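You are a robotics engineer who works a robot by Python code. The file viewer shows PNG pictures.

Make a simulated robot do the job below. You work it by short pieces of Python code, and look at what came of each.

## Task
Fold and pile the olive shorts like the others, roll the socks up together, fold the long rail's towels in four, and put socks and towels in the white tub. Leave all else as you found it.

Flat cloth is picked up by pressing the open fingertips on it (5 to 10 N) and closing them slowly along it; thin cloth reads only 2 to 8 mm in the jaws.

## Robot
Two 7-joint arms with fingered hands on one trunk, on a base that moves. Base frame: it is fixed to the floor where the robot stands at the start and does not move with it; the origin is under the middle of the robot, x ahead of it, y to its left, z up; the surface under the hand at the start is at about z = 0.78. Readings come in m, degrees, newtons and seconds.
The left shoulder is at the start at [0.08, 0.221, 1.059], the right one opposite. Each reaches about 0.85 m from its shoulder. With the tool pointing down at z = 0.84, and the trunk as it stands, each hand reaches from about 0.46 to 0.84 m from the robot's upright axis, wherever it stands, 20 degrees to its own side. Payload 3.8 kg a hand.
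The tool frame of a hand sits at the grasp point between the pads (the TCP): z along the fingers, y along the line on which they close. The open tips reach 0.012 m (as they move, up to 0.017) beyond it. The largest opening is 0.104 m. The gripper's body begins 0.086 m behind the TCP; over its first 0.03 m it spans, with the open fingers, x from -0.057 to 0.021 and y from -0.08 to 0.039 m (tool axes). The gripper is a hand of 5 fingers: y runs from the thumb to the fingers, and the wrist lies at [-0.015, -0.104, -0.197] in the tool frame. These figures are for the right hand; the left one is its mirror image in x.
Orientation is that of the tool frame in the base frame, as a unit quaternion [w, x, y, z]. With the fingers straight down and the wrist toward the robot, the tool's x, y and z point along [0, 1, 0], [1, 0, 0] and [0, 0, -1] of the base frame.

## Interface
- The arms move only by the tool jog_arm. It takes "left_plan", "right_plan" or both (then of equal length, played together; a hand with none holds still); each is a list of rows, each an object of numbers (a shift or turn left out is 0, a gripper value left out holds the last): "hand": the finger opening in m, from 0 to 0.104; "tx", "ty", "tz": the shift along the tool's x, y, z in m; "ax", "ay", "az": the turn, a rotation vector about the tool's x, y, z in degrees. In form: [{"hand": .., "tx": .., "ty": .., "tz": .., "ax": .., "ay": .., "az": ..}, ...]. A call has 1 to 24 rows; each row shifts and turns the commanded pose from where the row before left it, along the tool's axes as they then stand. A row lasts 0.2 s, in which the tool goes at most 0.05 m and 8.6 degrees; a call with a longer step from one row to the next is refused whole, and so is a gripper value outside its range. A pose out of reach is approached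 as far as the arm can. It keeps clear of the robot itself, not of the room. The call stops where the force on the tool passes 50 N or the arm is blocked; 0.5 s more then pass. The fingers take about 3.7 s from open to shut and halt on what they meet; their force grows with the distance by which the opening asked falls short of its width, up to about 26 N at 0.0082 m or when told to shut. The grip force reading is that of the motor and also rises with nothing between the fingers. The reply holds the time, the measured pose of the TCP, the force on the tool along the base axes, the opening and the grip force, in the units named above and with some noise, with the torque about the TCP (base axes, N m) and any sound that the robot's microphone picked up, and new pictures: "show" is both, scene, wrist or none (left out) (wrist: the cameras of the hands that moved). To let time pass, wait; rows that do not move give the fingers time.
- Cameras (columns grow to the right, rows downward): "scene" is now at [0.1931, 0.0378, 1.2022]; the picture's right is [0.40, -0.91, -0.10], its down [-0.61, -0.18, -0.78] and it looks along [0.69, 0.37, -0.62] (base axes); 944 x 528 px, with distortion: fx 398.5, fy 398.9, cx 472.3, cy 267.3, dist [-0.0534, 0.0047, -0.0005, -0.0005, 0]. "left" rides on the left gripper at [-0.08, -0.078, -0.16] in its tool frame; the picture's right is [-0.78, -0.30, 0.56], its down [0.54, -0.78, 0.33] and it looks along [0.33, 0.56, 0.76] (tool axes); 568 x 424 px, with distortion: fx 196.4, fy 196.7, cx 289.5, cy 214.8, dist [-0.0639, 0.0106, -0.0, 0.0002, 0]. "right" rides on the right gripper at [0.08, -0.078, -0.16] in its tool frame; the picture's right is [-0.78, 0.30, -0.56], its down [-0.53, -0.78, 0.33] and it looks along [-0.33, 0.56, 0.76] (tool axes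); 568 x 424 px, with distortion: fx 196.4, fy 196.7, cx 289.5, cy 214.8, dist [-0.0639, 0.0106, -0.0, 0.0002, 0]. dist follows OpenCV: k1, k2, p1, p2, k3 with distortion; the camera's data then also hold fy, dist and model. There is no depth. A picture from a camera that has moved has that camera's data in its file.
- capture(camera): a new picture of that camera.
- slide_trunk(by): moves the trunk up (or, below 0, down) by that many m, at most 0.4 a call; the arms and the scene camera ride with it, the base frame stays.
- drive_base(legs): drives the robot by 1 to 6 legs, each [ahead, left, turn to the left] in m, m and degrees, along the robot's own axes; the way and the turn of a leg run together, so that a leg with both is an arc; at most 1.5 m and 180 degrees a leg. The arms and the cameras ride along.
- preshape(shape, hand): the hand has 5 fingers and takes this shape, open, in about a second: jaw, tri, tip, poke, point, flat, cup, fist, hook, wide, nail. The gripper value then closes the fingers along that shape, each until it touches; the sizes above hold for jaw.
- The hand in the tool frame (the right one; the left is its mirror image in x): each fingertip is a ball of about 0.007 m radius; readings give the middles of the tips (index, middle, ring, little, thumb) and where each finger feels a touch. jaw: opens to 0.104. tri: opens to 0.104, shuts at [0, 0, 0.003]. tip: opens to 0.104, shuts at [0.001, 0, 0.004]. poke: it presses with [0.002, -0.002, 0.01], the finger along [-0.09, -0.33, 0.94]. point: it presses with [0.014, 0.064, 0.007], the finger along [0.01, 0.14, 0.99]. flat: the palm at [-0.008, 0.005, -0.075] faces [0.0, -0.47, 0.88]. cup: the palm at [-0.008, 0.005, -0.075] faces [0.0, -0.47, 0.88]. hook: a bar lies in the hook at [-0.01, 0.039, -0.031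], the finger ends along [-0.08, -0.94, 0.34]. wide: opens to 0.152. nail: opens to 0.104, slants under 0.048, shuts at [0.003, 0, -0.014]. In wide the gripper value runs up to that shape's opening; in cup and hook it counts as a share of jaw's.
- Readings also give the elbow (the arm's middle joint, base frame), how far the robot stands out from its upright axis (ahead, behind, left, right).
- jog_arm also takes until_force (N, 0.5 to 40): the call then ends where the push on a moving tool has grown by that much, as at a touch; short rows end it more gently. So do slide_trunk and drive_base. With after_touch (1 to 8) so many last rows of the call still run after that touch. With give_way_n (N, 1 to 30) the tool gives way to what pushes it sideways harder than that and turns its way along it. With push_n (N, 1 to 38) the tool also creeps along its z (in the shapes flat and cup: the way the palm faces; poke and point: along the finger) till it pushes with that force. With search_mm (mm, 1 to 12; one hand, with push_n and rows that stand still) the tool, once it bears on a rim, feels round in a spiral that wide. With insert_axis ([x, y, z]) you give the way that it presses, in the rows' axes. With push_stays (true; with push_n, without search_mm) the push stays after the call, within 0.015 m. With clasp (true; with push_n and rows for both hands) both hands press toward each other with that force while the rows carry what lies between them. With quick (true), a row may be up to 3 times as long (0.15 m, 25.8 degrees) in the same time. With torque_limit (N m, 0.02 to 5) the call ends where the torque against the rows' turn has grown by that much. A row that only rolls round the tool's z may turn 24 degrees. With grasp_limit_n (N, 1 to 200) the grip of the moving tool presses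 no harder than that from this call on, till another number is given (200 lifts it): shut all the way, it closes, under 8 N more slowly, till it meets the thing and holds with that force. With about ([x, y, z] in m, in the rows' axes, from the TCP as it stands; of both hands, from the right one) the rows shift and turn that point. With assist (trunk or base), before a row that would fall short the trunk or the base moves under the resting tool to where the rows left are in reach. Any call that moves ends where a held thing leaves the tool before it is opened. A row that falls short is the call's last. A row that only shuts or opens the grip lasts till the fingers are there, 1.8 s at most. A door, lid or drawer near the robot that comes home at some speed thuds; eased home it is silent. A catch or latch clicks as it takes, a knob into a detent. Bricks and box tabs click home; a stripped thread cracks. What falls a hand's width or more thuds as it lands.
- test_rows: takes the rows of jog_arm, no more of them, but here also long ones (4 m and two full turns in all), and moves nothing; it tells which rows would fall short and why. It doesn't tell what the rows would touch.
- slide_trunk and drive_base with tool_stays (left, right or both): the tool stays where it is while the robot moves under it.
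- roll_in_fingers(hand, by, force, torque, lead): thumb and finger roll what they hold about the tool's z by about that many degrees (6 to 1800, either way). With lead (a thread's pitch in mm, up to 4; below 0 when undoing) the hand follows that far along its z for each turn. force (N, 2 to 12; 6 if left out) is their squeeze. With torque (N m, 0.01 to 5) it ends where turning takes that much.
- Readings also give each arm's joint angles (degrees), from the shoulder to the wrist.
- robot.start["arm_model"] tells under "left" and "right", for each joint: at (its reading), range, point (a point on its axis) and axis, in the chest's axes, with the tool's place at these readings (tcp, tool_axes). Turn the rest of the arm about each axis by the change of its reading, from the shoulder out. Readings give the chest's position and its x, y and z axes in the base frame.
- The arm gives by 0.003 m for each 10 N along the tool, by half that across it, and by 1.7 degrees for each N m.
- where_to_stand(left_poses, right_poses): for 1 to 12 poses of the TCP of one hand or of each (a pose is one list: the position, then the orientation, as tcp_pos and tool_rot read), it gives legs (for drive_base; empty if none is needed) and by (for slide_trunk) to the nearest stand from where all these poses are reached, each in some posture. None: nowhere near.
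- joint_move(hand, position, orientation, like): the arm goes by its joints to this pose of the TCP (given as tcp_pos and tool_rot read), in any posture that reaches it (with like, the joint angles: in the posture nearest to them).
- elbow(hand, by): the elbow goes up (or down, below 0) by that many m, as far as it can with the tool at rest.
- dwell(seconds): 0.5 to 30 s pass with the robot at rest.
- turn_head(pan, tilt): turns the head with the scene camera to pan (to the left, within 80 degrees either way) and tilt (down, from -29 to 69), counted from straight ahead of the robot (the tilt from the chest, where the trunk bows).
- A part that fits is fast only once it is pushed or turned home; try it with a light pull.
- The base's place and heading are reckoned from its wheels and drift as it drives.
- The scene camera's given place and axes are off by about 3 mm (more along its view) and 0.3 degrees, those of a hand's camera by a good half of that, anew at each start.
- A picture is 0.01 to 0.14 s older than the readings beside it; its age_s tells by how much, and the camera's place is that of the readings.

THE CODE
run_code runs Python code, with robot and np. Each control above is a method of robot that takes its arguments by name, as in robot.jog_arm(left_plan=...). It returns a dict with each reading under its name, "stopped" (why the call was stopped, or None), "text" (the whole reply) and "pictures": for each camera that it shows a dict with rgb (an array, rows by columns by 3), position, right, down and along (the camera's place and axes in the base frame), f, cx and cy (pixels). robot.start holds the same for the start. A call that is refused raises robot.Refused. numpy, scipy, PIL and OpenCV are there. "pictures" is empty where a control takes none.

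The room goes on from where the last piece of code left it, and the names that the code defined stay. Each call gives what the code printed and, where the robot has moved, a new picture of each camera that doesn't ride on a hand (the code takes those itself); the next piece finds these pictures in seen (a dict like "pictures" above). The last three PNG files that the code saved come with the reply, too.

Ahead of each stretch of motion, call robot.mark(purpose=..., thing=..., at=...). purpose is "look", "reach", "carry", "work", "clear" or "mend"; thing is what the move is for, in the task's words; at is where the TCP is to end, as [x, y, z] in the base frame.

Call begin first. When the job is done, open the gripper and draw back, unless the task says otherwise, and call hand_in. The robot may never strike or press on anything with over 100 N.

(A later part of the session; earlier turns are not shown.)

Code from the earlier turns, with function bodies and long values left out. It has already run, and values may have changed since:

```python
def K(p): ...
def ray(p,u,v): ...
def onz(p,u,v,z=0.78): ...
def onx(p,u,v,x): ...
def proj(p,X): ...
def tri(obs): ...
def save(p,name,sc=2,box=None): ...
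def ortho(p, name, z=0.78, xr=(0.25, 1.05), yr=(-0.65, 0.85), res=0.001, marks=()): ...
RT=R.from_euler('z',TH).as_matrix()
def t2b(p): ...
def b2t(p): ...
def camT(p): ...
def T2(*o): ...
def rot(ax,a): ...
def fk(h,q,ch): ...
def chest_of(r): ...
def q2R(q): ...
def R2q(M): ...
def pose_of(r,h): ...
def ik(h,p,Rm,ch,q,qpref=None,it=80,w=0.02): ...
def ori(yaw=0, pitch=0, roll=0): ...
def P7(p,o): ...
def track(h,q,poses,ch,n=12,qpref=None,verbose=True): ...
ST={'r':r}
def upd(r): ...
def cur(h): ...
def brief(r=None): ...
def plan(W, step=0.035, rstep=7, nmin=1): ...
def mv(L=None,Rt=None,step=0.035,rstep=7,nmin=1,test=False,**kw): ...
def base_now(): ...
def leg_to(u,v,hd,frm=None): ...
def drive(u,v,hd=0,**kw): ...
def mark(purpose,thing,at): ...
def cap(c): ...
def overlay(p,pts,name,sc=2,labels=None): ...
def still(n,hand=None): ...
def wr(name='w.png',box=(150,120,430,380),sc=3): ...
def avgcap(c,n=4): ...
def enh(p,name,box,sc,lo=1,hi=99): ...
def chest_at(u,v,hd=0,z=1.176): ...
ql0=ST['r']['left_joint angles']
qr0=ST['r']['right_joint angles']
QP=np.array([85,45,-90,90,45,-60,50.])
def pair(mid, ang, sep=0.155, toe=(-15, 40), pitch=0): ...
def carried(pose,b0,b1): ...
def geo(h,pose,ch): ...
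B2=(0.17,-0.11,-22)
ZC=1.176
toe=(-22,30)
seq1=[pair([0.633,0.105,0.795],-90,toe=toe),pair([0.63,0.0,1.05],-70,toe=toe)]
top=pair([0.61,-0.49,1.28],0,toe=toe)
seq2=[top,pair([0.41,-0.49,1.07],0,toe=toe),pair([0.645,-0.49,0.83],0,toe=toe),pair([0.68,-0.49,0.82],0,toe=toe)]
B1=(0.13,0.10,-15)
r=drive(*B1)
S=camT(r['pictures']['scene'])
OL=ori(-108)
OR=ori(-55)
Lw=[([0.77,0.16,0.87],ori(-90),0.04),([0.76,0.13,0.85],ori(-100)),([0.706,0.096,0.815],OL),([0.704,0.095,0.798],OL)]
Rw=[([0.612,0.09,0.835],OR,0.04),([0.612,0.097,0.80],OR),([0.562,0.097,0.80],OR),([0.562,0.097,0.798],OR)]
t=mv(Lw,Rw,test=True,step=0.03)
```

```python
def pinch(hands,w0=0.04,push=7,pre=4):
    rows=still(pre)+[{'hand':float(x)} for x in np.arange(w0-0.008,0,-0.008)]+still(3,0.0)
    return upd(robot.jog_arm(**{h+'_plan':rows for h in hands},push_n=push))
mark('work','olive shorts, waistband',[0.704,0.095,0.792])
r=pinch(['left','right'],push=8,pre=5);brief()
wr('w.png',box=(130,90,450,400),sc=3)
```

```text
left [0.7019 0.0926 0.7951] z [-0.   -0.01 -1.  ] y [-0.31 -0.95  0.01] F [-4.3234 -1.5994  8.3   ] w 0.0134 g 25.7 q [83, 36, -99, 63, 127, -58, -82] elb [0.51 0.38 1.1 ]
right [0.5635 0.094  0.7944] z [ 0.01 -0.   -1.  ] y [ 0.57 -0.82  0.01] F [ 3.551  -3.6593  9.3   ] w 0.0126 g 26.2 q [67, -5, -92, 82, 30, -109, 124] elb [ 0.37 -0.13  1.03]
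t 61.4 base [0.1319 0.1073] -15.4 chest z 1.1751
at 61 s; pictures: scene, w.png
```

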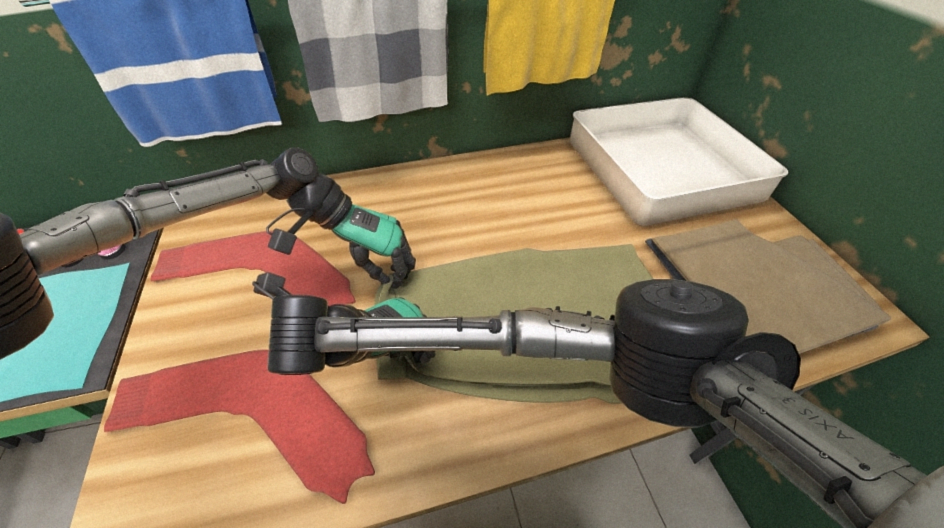

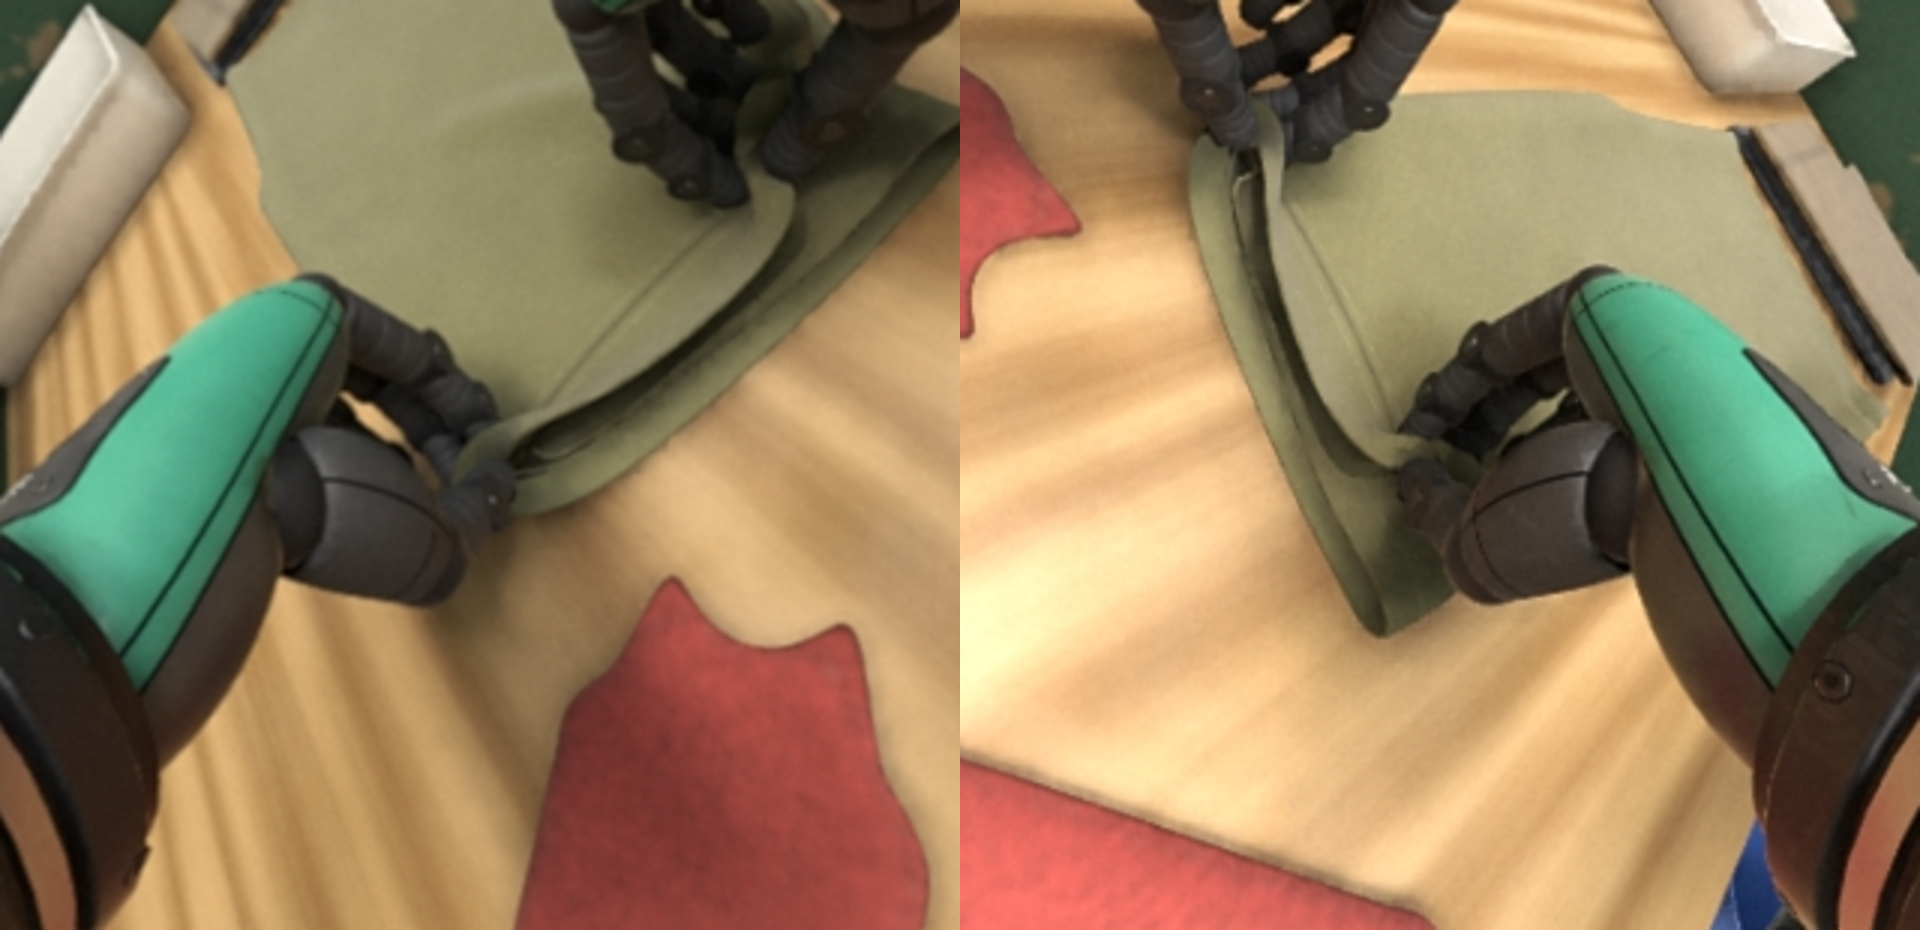

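```python
mark('mend','olive shorts, near waist corner',[0.563,0.094,0.792])
OR8=ori(-52,8)
t=mv(None,[([0.564,0.094,0.797],ori(-52,16))],test=True)
if 'every row' in t['text']:
    r=mv(None,[([0.563,0.095,0.799],OR8,0.044)],nmin=7)
    r=upd(robot.jog_arm(right_plan=still(5),push_n=8));brief();print(r['right_wrist_torque'],r['right_fingertips'])
    wr('w.png',box=(130,60,450,370),sc=3)
```

```text
3 rows; every row is in reach
right fingertips at the last pose, as now bent (base frame): [[0.512, 0.283, 0.794], [0.502, 0.27, 0.793], [0.488, 0.257, 0.795], [0.479, 0.245, 0.808], [0.494, 0.288, 0.795]]
left [0.7029 0.0929 0.7957] z [ 0.   -0.01 -1.  ] y [-0.31 -0.95  0.01] F [-2.2395 -1.7305  8.4   ] w 0.0078 g 26.0 q [83, 36, -99, 64, 127, -58, -82] elb [0.51 0.38 1.1 ]
right [0.5617 0.0982 0.7938] z [ 0.07 -0.1  -0.99] y [ 0.62 -0.78  0.12] F [-1.1358  0.1003  7.7   ] w 0.0252 g 0.9 q [66, -8, -96, 81, 25, -111, 123] elb [ 0.37 -0.12  1.02]
t 65.2 base [0.1319 0.1073] -15.4 chest z 1.1742
[0.07, 0.11, 0.01] [[0.0066, 0.0218, 0.004], [-0.0111, 0.0218, 0.0039], [-0.0287, 0.0164, 0.0013], [-0.0426, 0.018, -0.012], [-0.0004, -0.0153, 0.0025]]
at 65 s; pictures: scene, w.png
```

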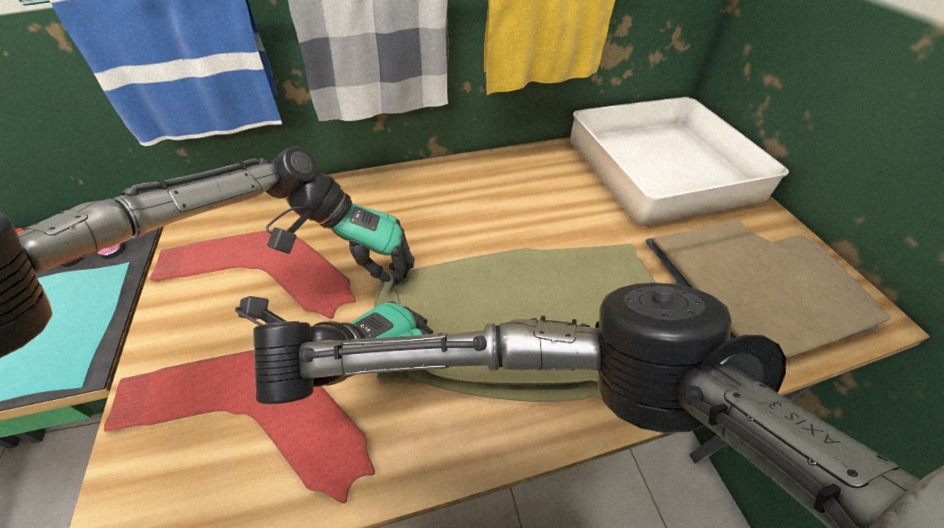

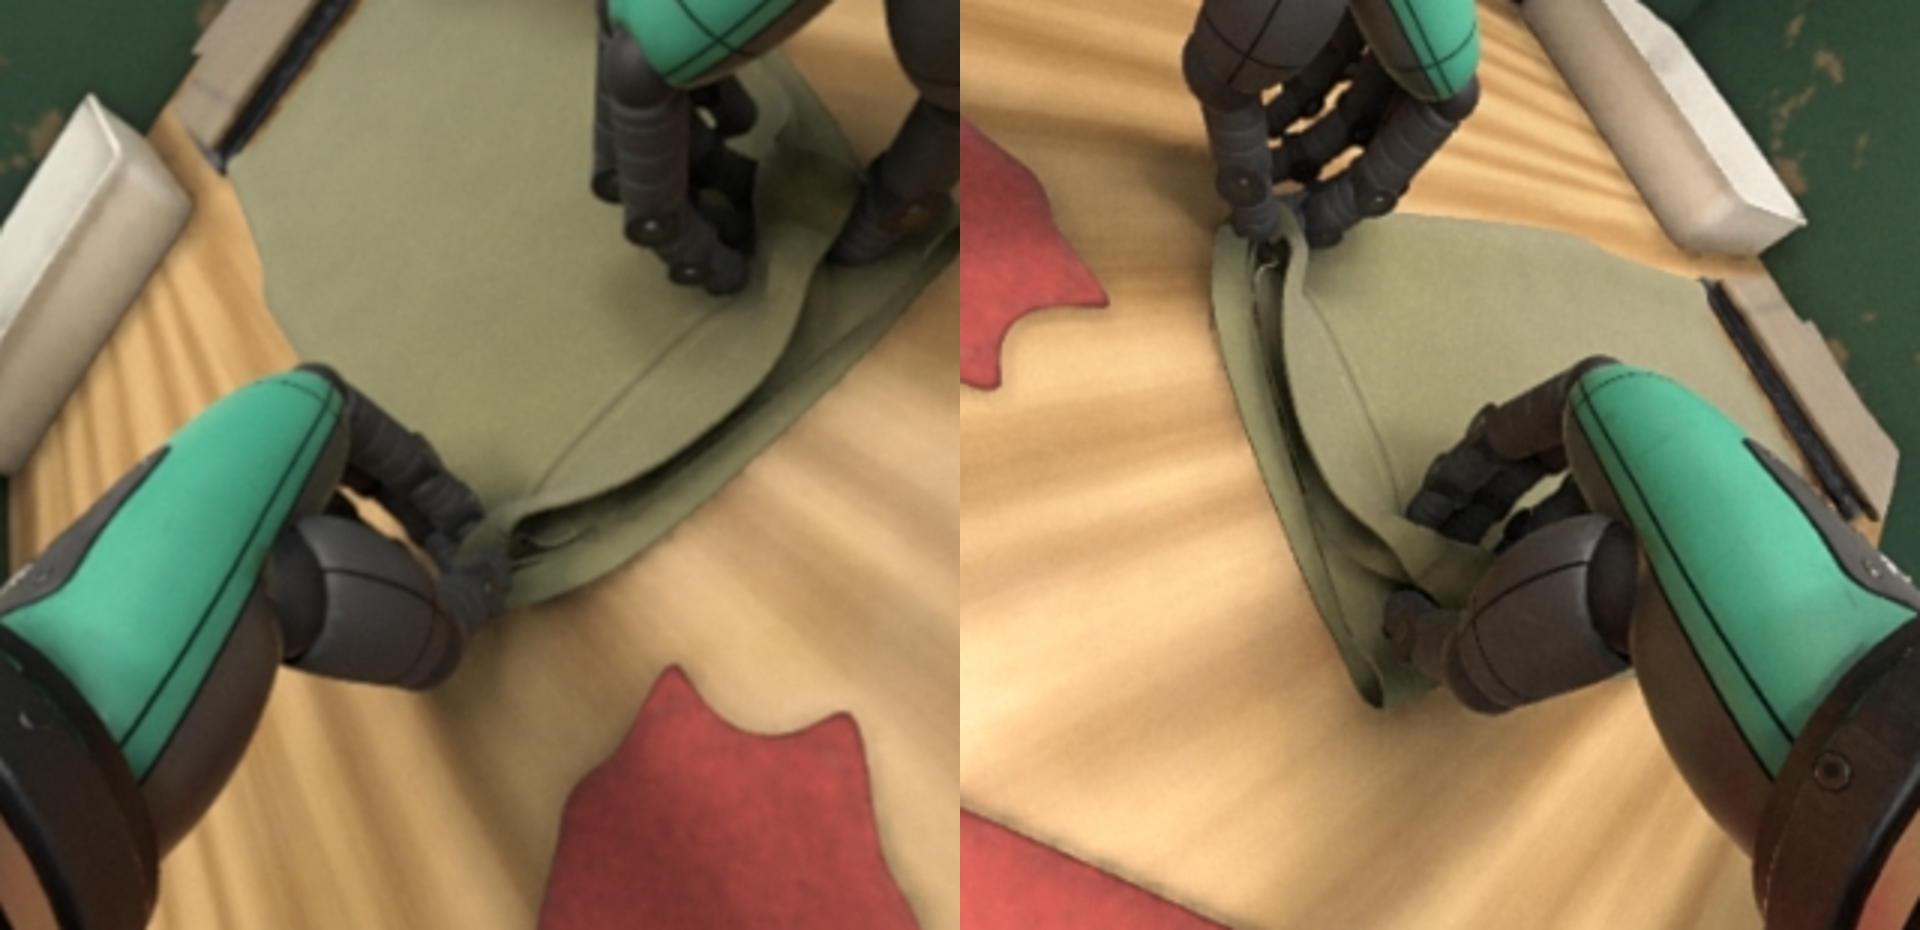

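```python
def cop(h,r=None):
    r=r or ST['r'];p,Rm=pose_of(r,h);F=RT.T@np.array(r[h+'_force']);Tq=RT.T@np.array(r[h+'_wrist_torque'])
    c=np.array([-Tq[1],Tq[0],0])/max(F[2],0.5);return np.round(Rm.T@c,3)[:2]
r=mv(None,[([0.561,0.096,0.802],ori(-52,5),0.05)],nmin=2)
r=upd(robot.jog_arm(right_plan=still(4,0.05)));brief()
r=upd(robot.jog_arm(right_plan=still(5,0.05),push_n=8));brief();print(cop('right'),r['right_fingertips'])
wr('w.png',box=(130,60,450,370),sc=3)
```

```text
left [0.7031 0.093  0.7957] z [-0.   -0.01 -1.  ] y [-0.31 -0.95  0.01] F [-2.8369 -1.6162  8.8   ] w 0.0078 g 25.6 q [83, 36, -99, 64, 127, -58, -81] elb [0.51 0.38 1.1 ]
right [0.5615 0.0947 0.7983] z [ 0.05 -0.07 -1.  ] y [ 0.61 -0.79  0.09] F [0.257  0.1182 0.1   ] w 0.0501 g 0.0 q [66, -6, -94, 83, 26, -111, 122] elb [ 0.37 -0.13  1.02]
t 67.1 base [0.132  0.1073] -15.4 chest z 1.1743
left [0.7029 0.093  0.7958] z [ 0.   -0.01 -1.  ] y [-0.31 -0.95  0.01] F [-2.0763 -1.5776  8.3   ] w 0.0078 g 26.6 q [83, 36, -99, 64, 127, -58, -82] elb [0.51 0.38 1.1 ]
right [0.562  0.0951 0.7948] z [ 0.05 -0.06 -1.  ] y [ 0.61 -0.79  0.08] F [-0.7503  0.2775  9.6   ] w 0.0504 g 0.1 q [66, -6, -94, 83, 26, -110, 122] elb [ 0.37 -0.13  1.02]
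t 68.6 base [0.132  0.1073] -15.4 chest z 1.1741
[-0.002 -0.038] [[0.0067, 0.0322, 0.0038], [-0.0114, 0.032, 0.0031], [-0.0277, 0.0337, 0.0005], [-0.0421, 0.0351, -0.0125], [0.0002, -0.0331, 0.0032]]
at 69 s; pictures: scene, w.png
```

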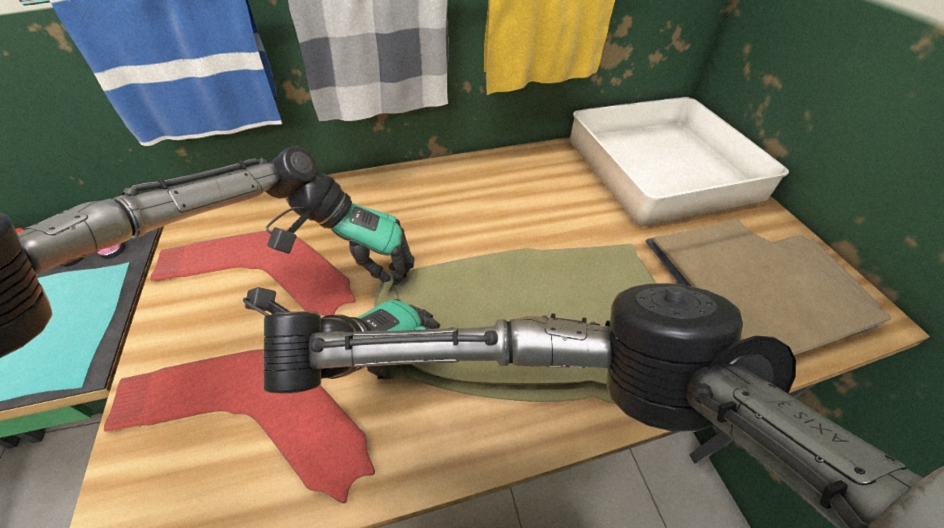

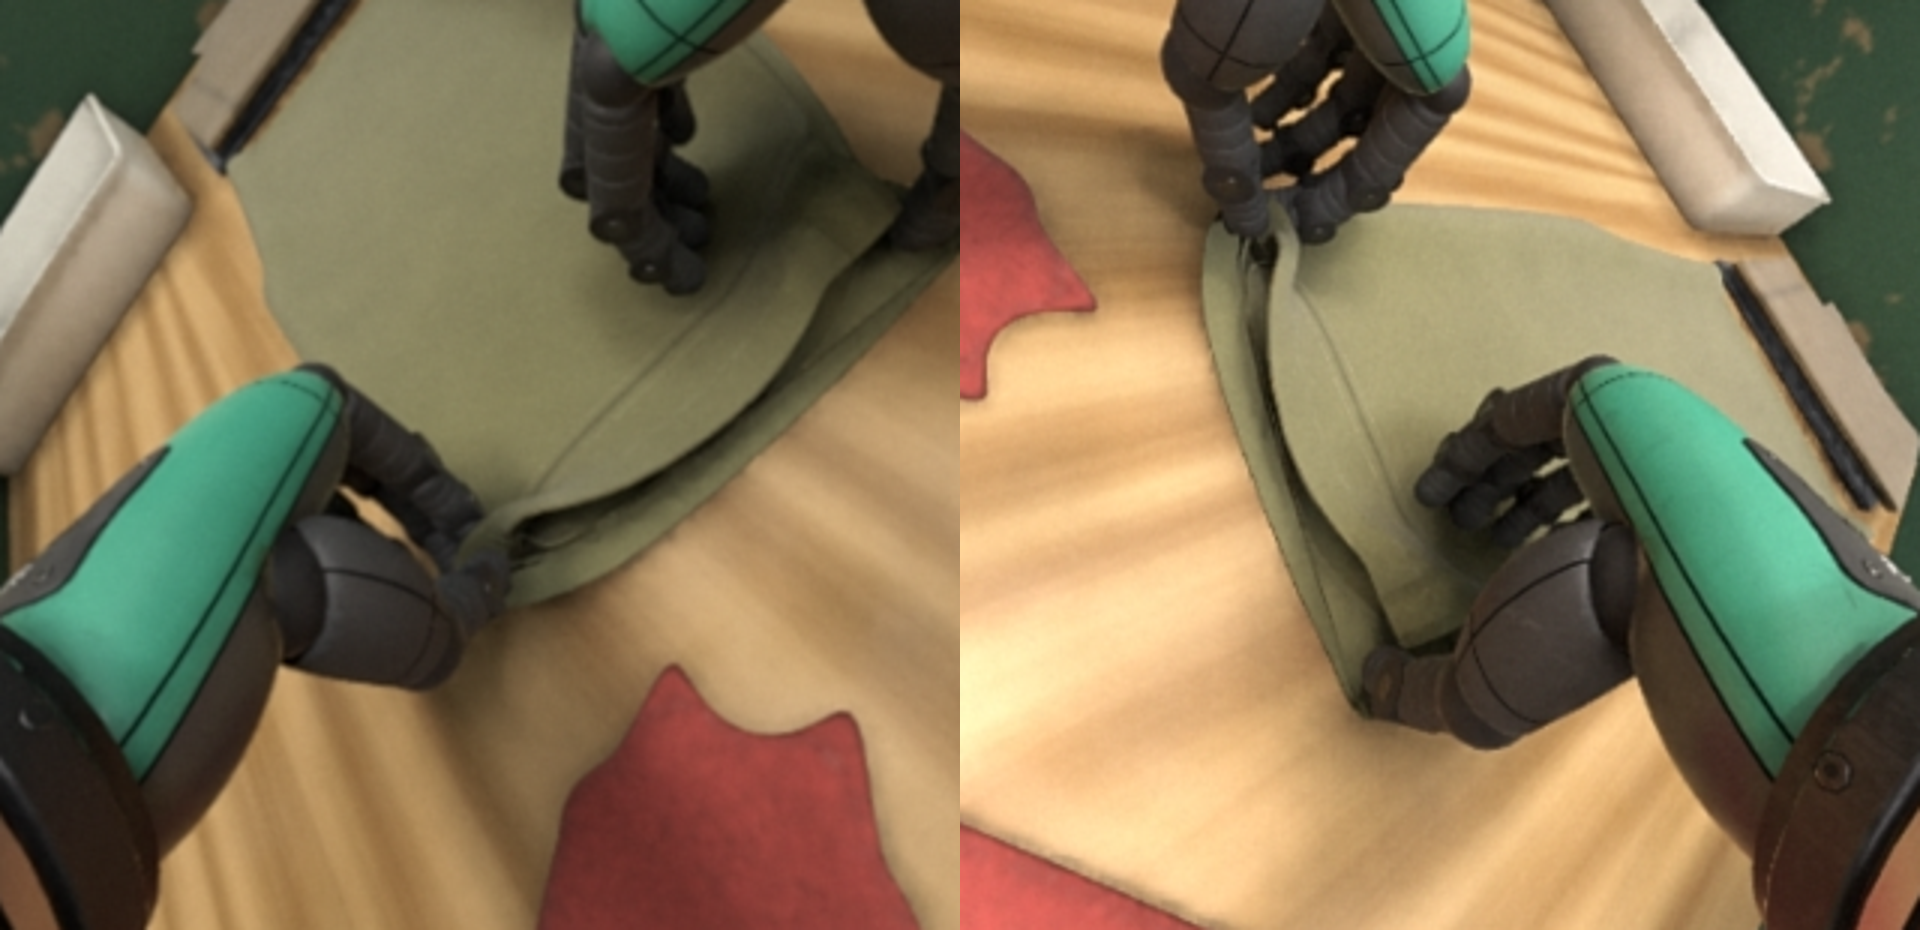

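```python
ws=[0.045,0.04,0.035,0.03,0.025,0.02,0.015,0.008,0.0];ax=[0,-0.3,-0.5,-0.6,-0.8,-1,-1.2,-1.3,-1.3]
rows=[{'ax':1.5},{'tx':0.}]+[{'hand':w,'ax':a} for w,a in zip(ws,ax)]+still(3,0.0)
r=upd(robot.jog_arm(right_plan=rows,push_n=9));brief();print(cop('right'),r['right_fingertips'])
wr('w.png',box=(130,60,450,370),sc=3)
```

```text
left [0.7027 0.0929 0.7958] z [-0.   -0.01 -1.  ] y [-0.31 -0.95  0.01] F [-2.6043 -1.2757  8.6   ] w 0.0078 g 25.7 q [83, 36, -99, 64, 127, -58, -81] elb [0.51 0.38 1.1 ]
right [0.5634 0.0927 0.7916] z [ 0.12 -0.15 -0.98] y [ 0.6  -0.77  0.2 ] F [ 2.1339 -3.4549 11.1   ] w 0.0084 g 26.5 q [66, -8, -98, 80, 22, -112, 124] elb [ 0.37 -0.12  1.02]
t 72.1 base [0.1319 0.1073] -15.4 chest z 1.1741
[-0.     0.017] [[0.007, 0.0146, 0.0037], [-0.0114, 0.013, 0.0043], [-0.0286, 0.0077, 0.0003], [-0.0432, 0.0091, -0.0114], [0.0001, 0.0, -0.001]]
at 72 s; pictures: scene, w.png
```

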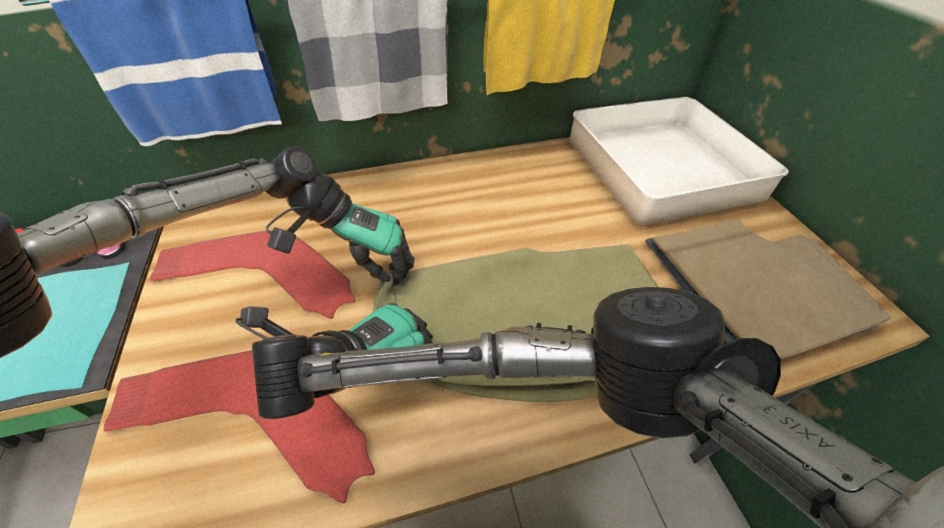

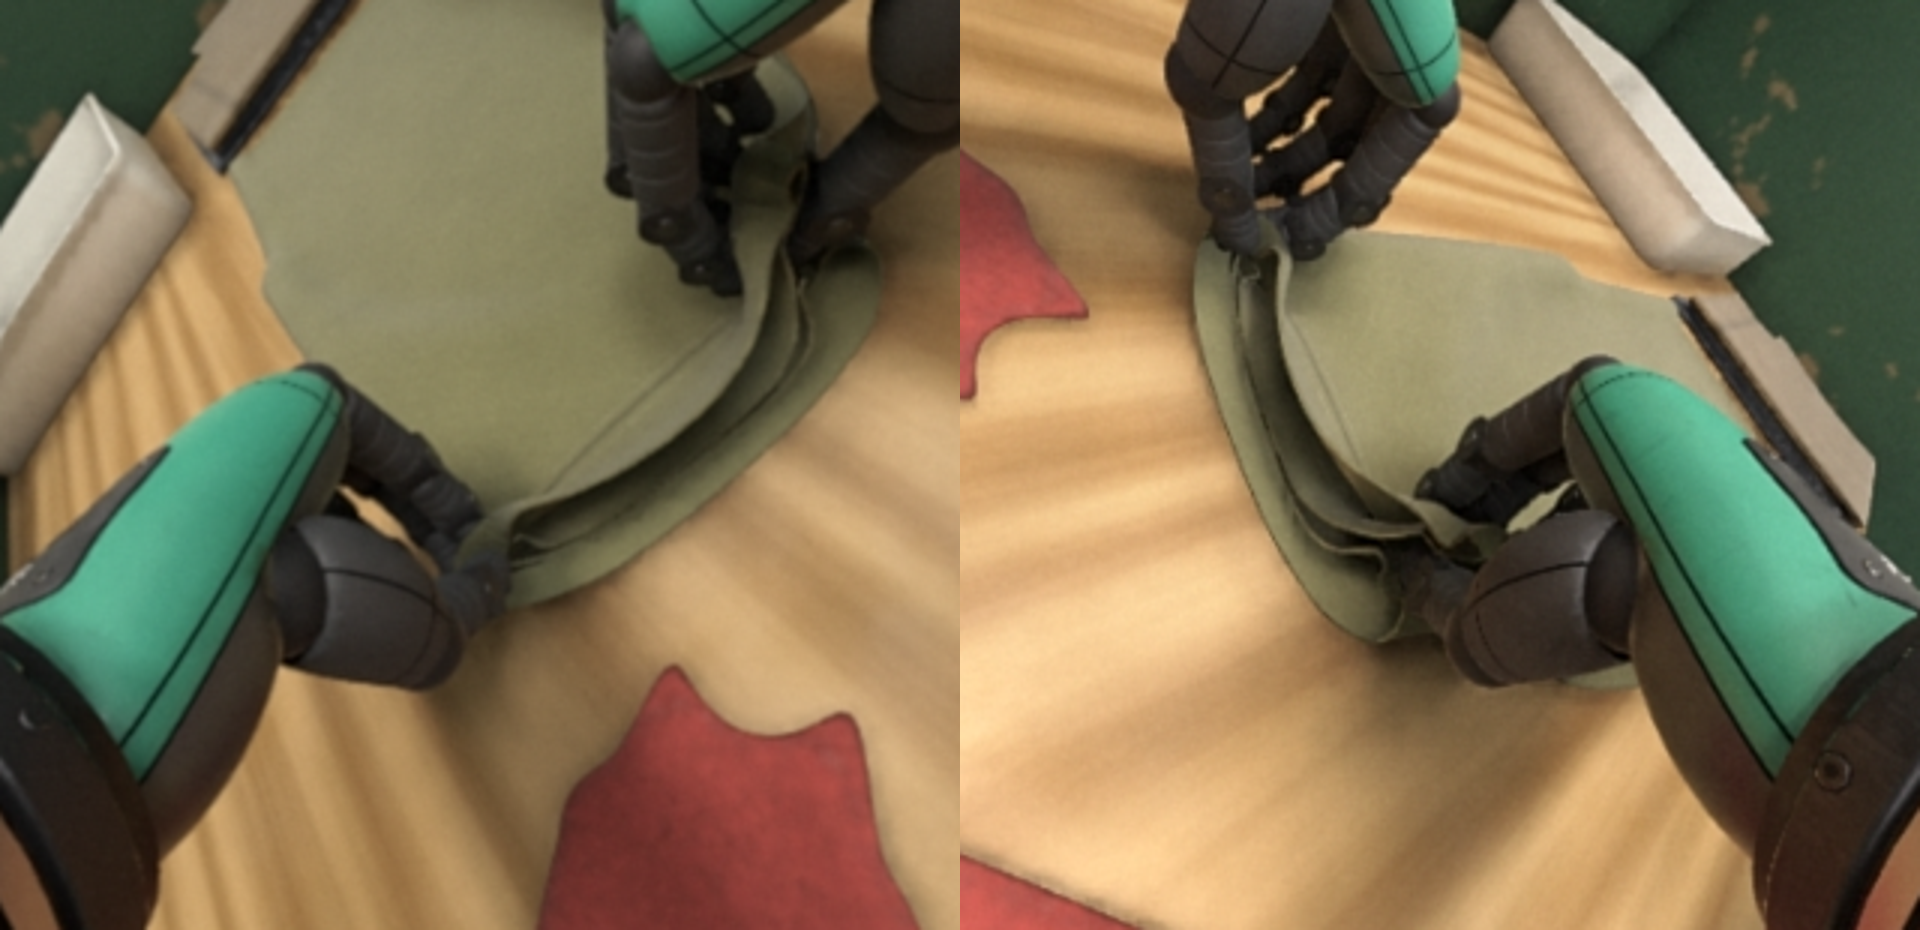

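```python
mark('carry','olive shorts',[0.61,-0.41,1.28])
r=mv([([0.703,0.088,0.82],OL),([0.703,0.055,0.90],ori(-103))],[([0.563,0.088,0.817],ori(-52,8)),([0.563,0.05,0.897],ori(-48,0))],step=0.016);brief()
save(cap('left'),'l.png');save(cap('right'),'r.png')
```

```text
left [0.704  0.0565 0.8949] z [ 0.    0.01 -1.  ] y [-0.23 -0.97 -0.01] F [-0.7953 -0.1323 -0.5   ] w 0.0 g 26.0 q [94, 37, -98, 72, 124, -60, -64] elb [0.52 0.39 1.15]
right [0.5624 0.0502 0.8916] z [-0.01  0.   -1.  ] y [ 0.67 -0.74 -0.01] F [ 0.9379 -0.3469 -0.3   ] w 0.0008 g 26.1 q [77, 6, -86, 100, 39, -114, 117] elb [ 0.38 -0.2   1.07]
t 75.0 base [0.132  0.1073] -15.4 chest z 1.1742
at 75 s; pictures: scene, l.png, r.png
```

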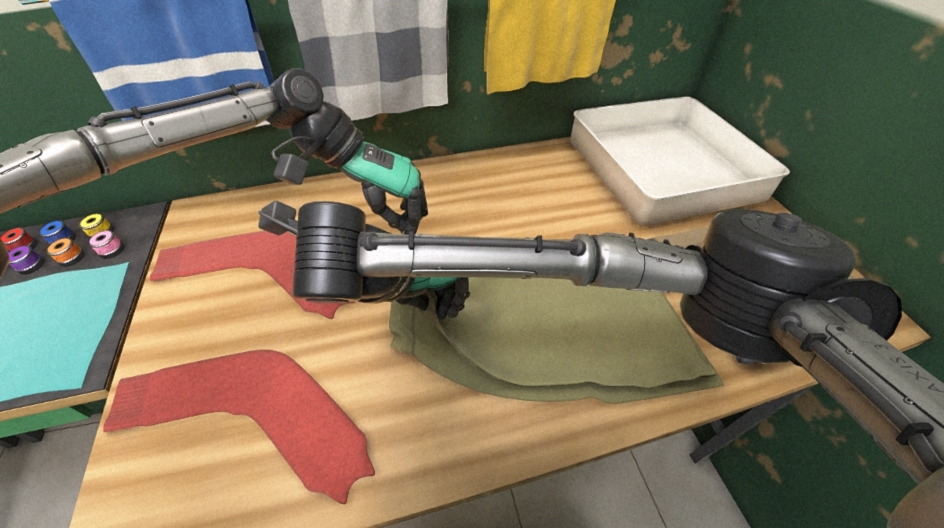

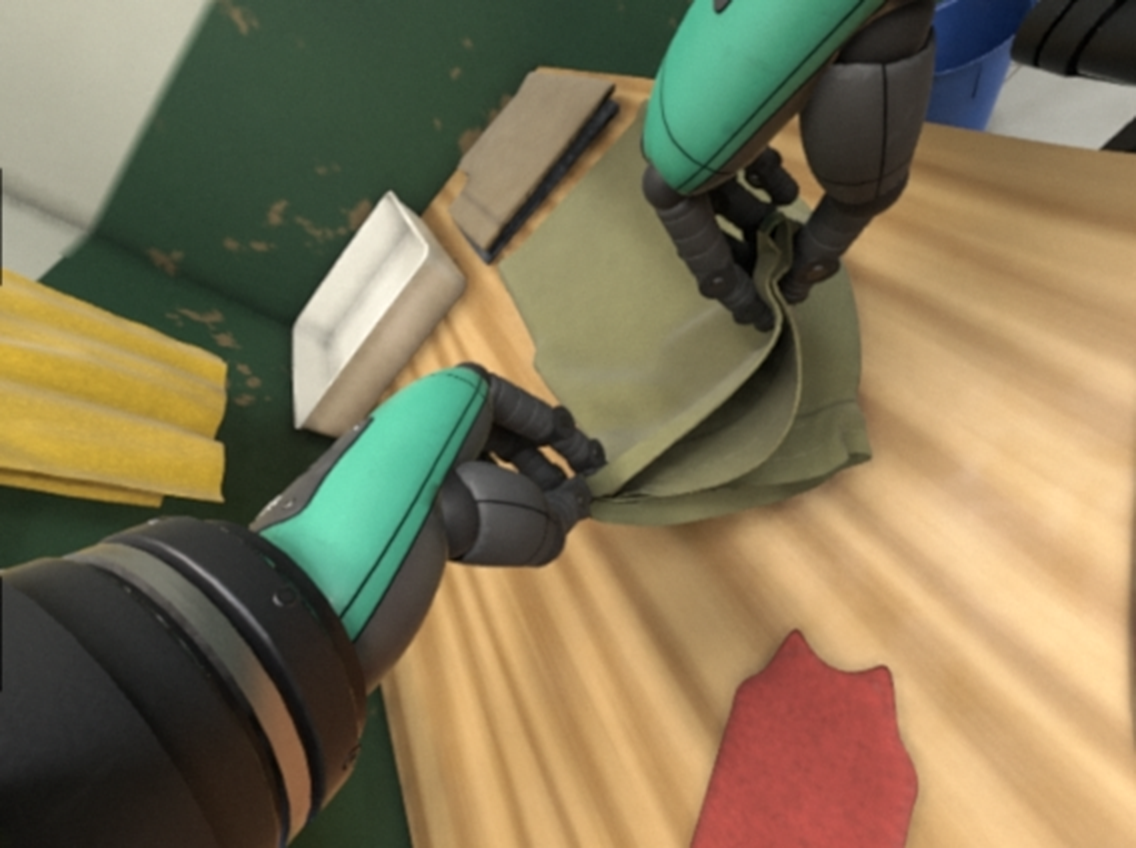

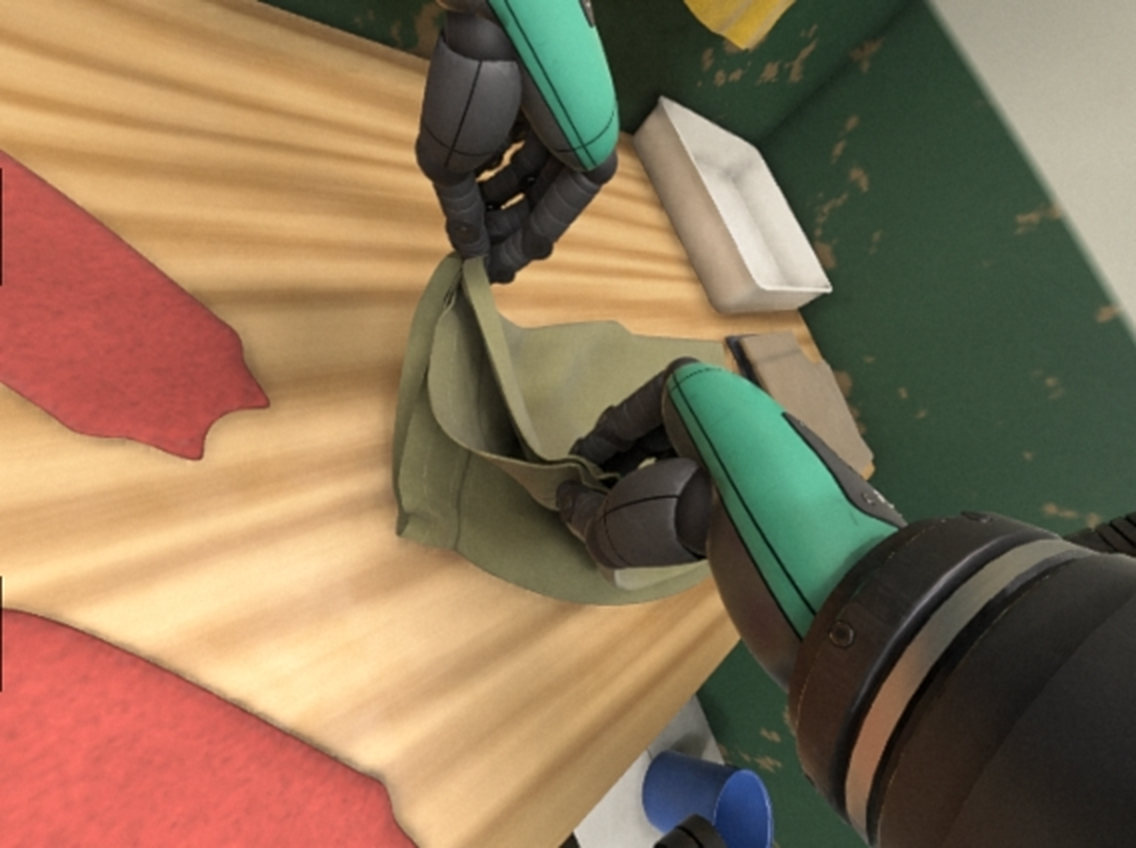

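```python
Lc=avgcap('left');Rc_=avgcap('right');S=avgcap('scene')
def TT(*o,sc=2):
    X,e=tri([(p,u/sc,v/sc) for p,u,v in o]);print('  ',X,np.round(e,1).tolist());return X
print('corner');TT((Lc,870,458),(Rc_,398,533),(S,790,698))
print('side seam');TT((Lc,858,400),(Rc_,457,548))
print('bucket',onz(Rc_,660/2,790/2,0),onz(Rc_,750/2,810/2,0.28),onz(Lc,955/2,125/2,0))
enh(Lc,'l.png',(270,80,460,290),6);enh(Rc_,'r.png',(170,110,380,320),6);enh(S,'s.png',(350,230,560,420),6)
```

```text
corner
   [0.5814 0.1024 0.7756] [[0.3, 1.0], [2.0, -0.6], [-0.9, 0.5]]
side seam
   [0.5581 0.0729 0.7794] [[0.5, 0.6], [0.7, -0.2]]
bucket [-0.3723 -0.4786  0.    ] [-0.3591 -0.5288  0.28  ] [-0.4515 -0.5077  0.    ]
at 76 s; pictures: l.png, r.png, s.png
```

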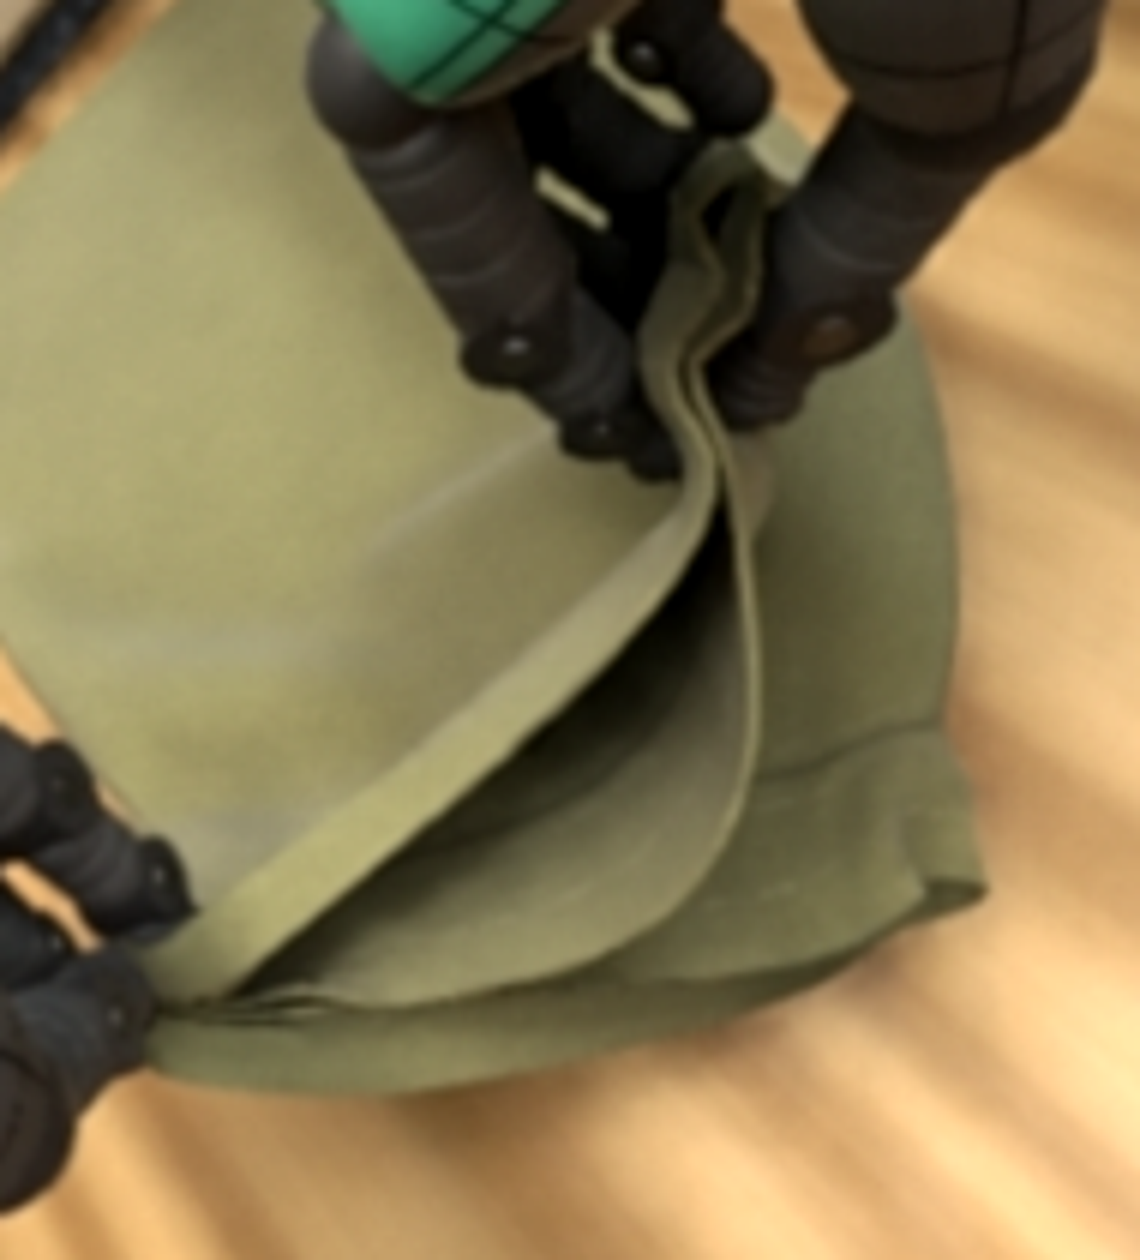

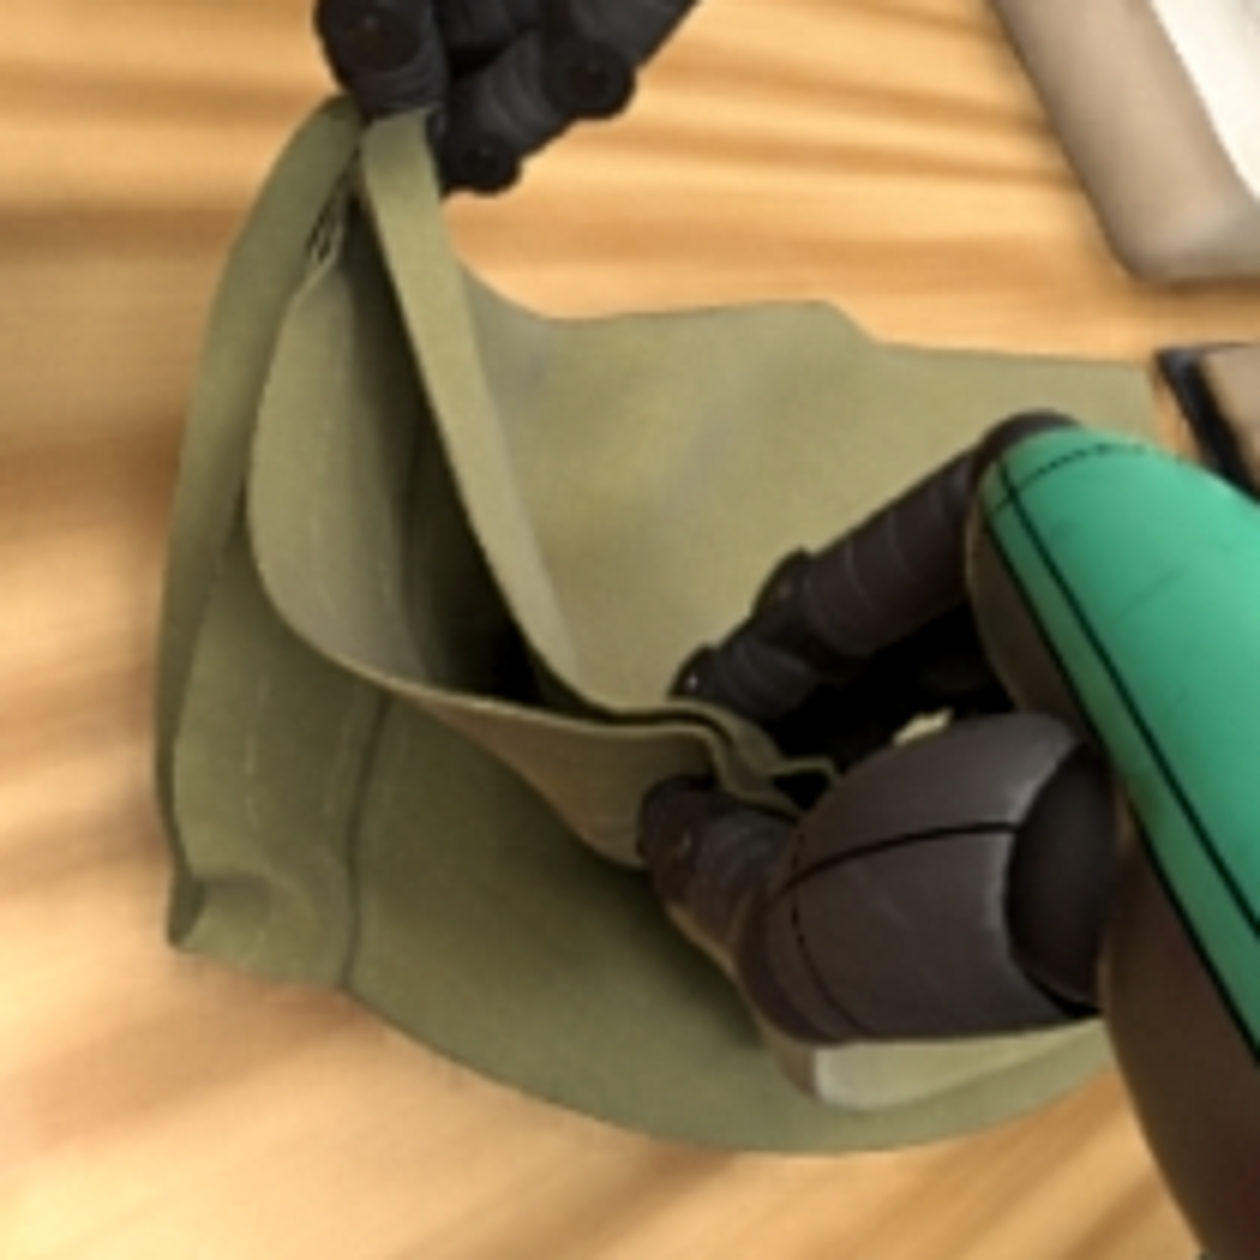

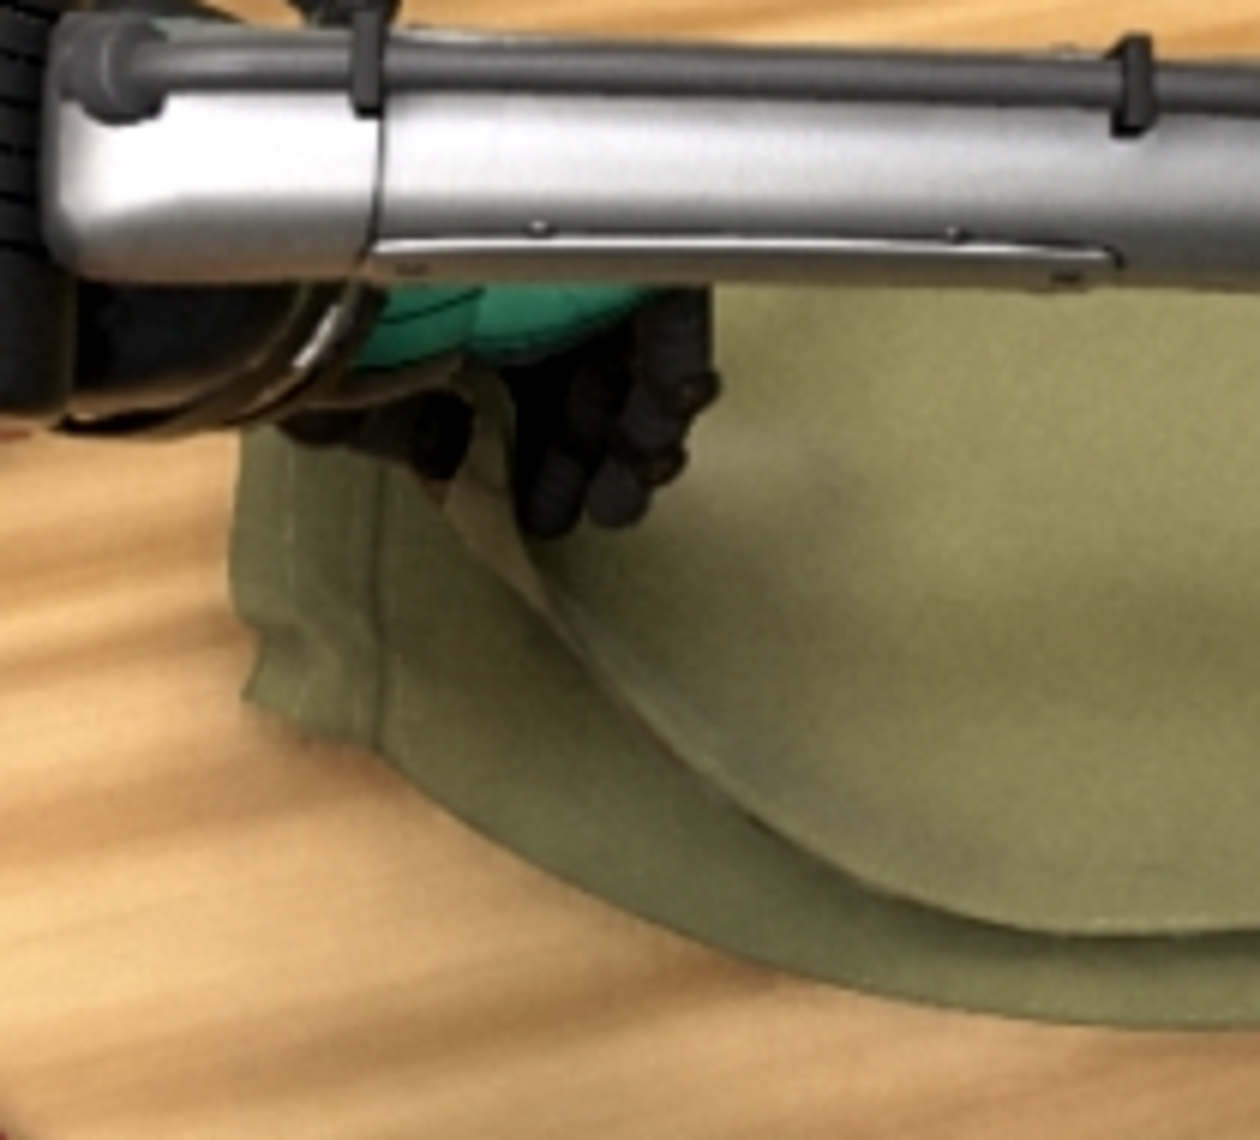

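```python
def curve3d(pa,A,pb,B):
    B=np.array(B,float);t=np.linspace(0,len(B)-1,200);Bd=np.stack([np.interp(t,np.arange(len(B)),B[:,k]) for k in(0,1)],1);out=[]
    for a in A:
        best=min(((np.abs(e).sum(),X) for X,e in (tri([(pa,*a),(pb,*b)]) for b in Bd)),key=lambda z:z[0]);out.append(best[1]);print(best[1],round(best[0],2))
    return np.array(out)
A=[(170+x/6,110+y/6) for x,y in[(330,100),(270,160),(225,260),(190,400),(165,600),(158,760),(168,900)]]
B=[(270+x/6,80+y/6) for x,y in[(150,1065),(250,1088),(400,1095),(550,1072),(700,1020),(820,970),(900,925),(985,890)]]
E=curve3d(Rc_,A,Lc,B)
print(ST['r']['left_fingertips'],ST['r']['right_fingertips'])
```

```text
[0.7087 0.0595 0.8828] 0.09
[0.6953 0.0749 0.8832] 0.23
[0.6833 0.0838 0.8721] 0.27
[0.6655 0.0917 0.8566] 0.11
[0.6178 0.1183 0.8984] 0.04
[0.6028 0.1176 0.8709] 3.54
[0.5877 0.1073 0.8044] 5.62
[[-0.0134, 0.0087, 0.0045], [0.0114, 0.0029, 0.0007], [0.028, 0.003, 0.0011], [0.0425, 0.0042, -0.0108], [0.0007, 0.0068, -0.0031]] [[0.012, 0.0128, 0.0058], [-0.0111, 0.0062, 0.003], [-0.027, 0.0027, -0.0003], [-0.0426, 0.005, -0.012], [0.0029, 0.0035, -0.0012]]
at 76 s; pictures: none, as the robot has not moved
```

```python
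mark('mend','olive shorts, near waist corner',[0.605,0.09,0.795])
O60=ori(-58,0)
t=mv(None,[([0.585,0.072,0.82],ori(-55)),([0.60,0.095,0.83],O60),([0.604,0.092,0.795],O60)],test=True)
if 'every row' in t['text']:
    r=mv(None,[([0.583,0.075,0.82],ori(-55))],step=0.016)
    r=mv(None,[([0.59,0.085,0.828],O60,0.056)],nmin=9);brief()
    Lc=avgcap('left');Rc_=avgcap('right')
    enh(Lc,'l.png',(270,130,480,350),5);enh(Rc_,'r.png',(150,110,380,350),5)
```

```text
6 rows; every row is in reach
right fingertips at the last pose, as now bent (base frame): [[0.55, 0.292, 0.79], [0.533, 0.284, 0.793], [0.52, 0.274, 0.796], [0.512, 0.259, 0.808], [0.539, 0.297, 0.797]]
left [0.7043 0.0568 0.8948] z [ 0.    0.01 -1.  ] y [-0.23 -0.97 -0.01] F [-0.5036  0.0797 -0.6   ] w 0.0 g 26.3 q [93, 37, -98, 72, 124, -60, -64] elb [0.52 0.39 1.15]
right [0.5884 0.0856 0.8267] z [ 0.  0. -1.] y [ 0.53 -0.85  0.  ] F [-0.1285 -0.0591  0.    ] w 0.0557 g 0.1 q [76, -6, -94, 80, 40, -108, 126] elb [ 0.39 -0.13  1.06]
t 79.7 base [0.132  0.1073] -15.4 chest z 1.1743
at 80 s; pictures: scene, l.png, r.png
```

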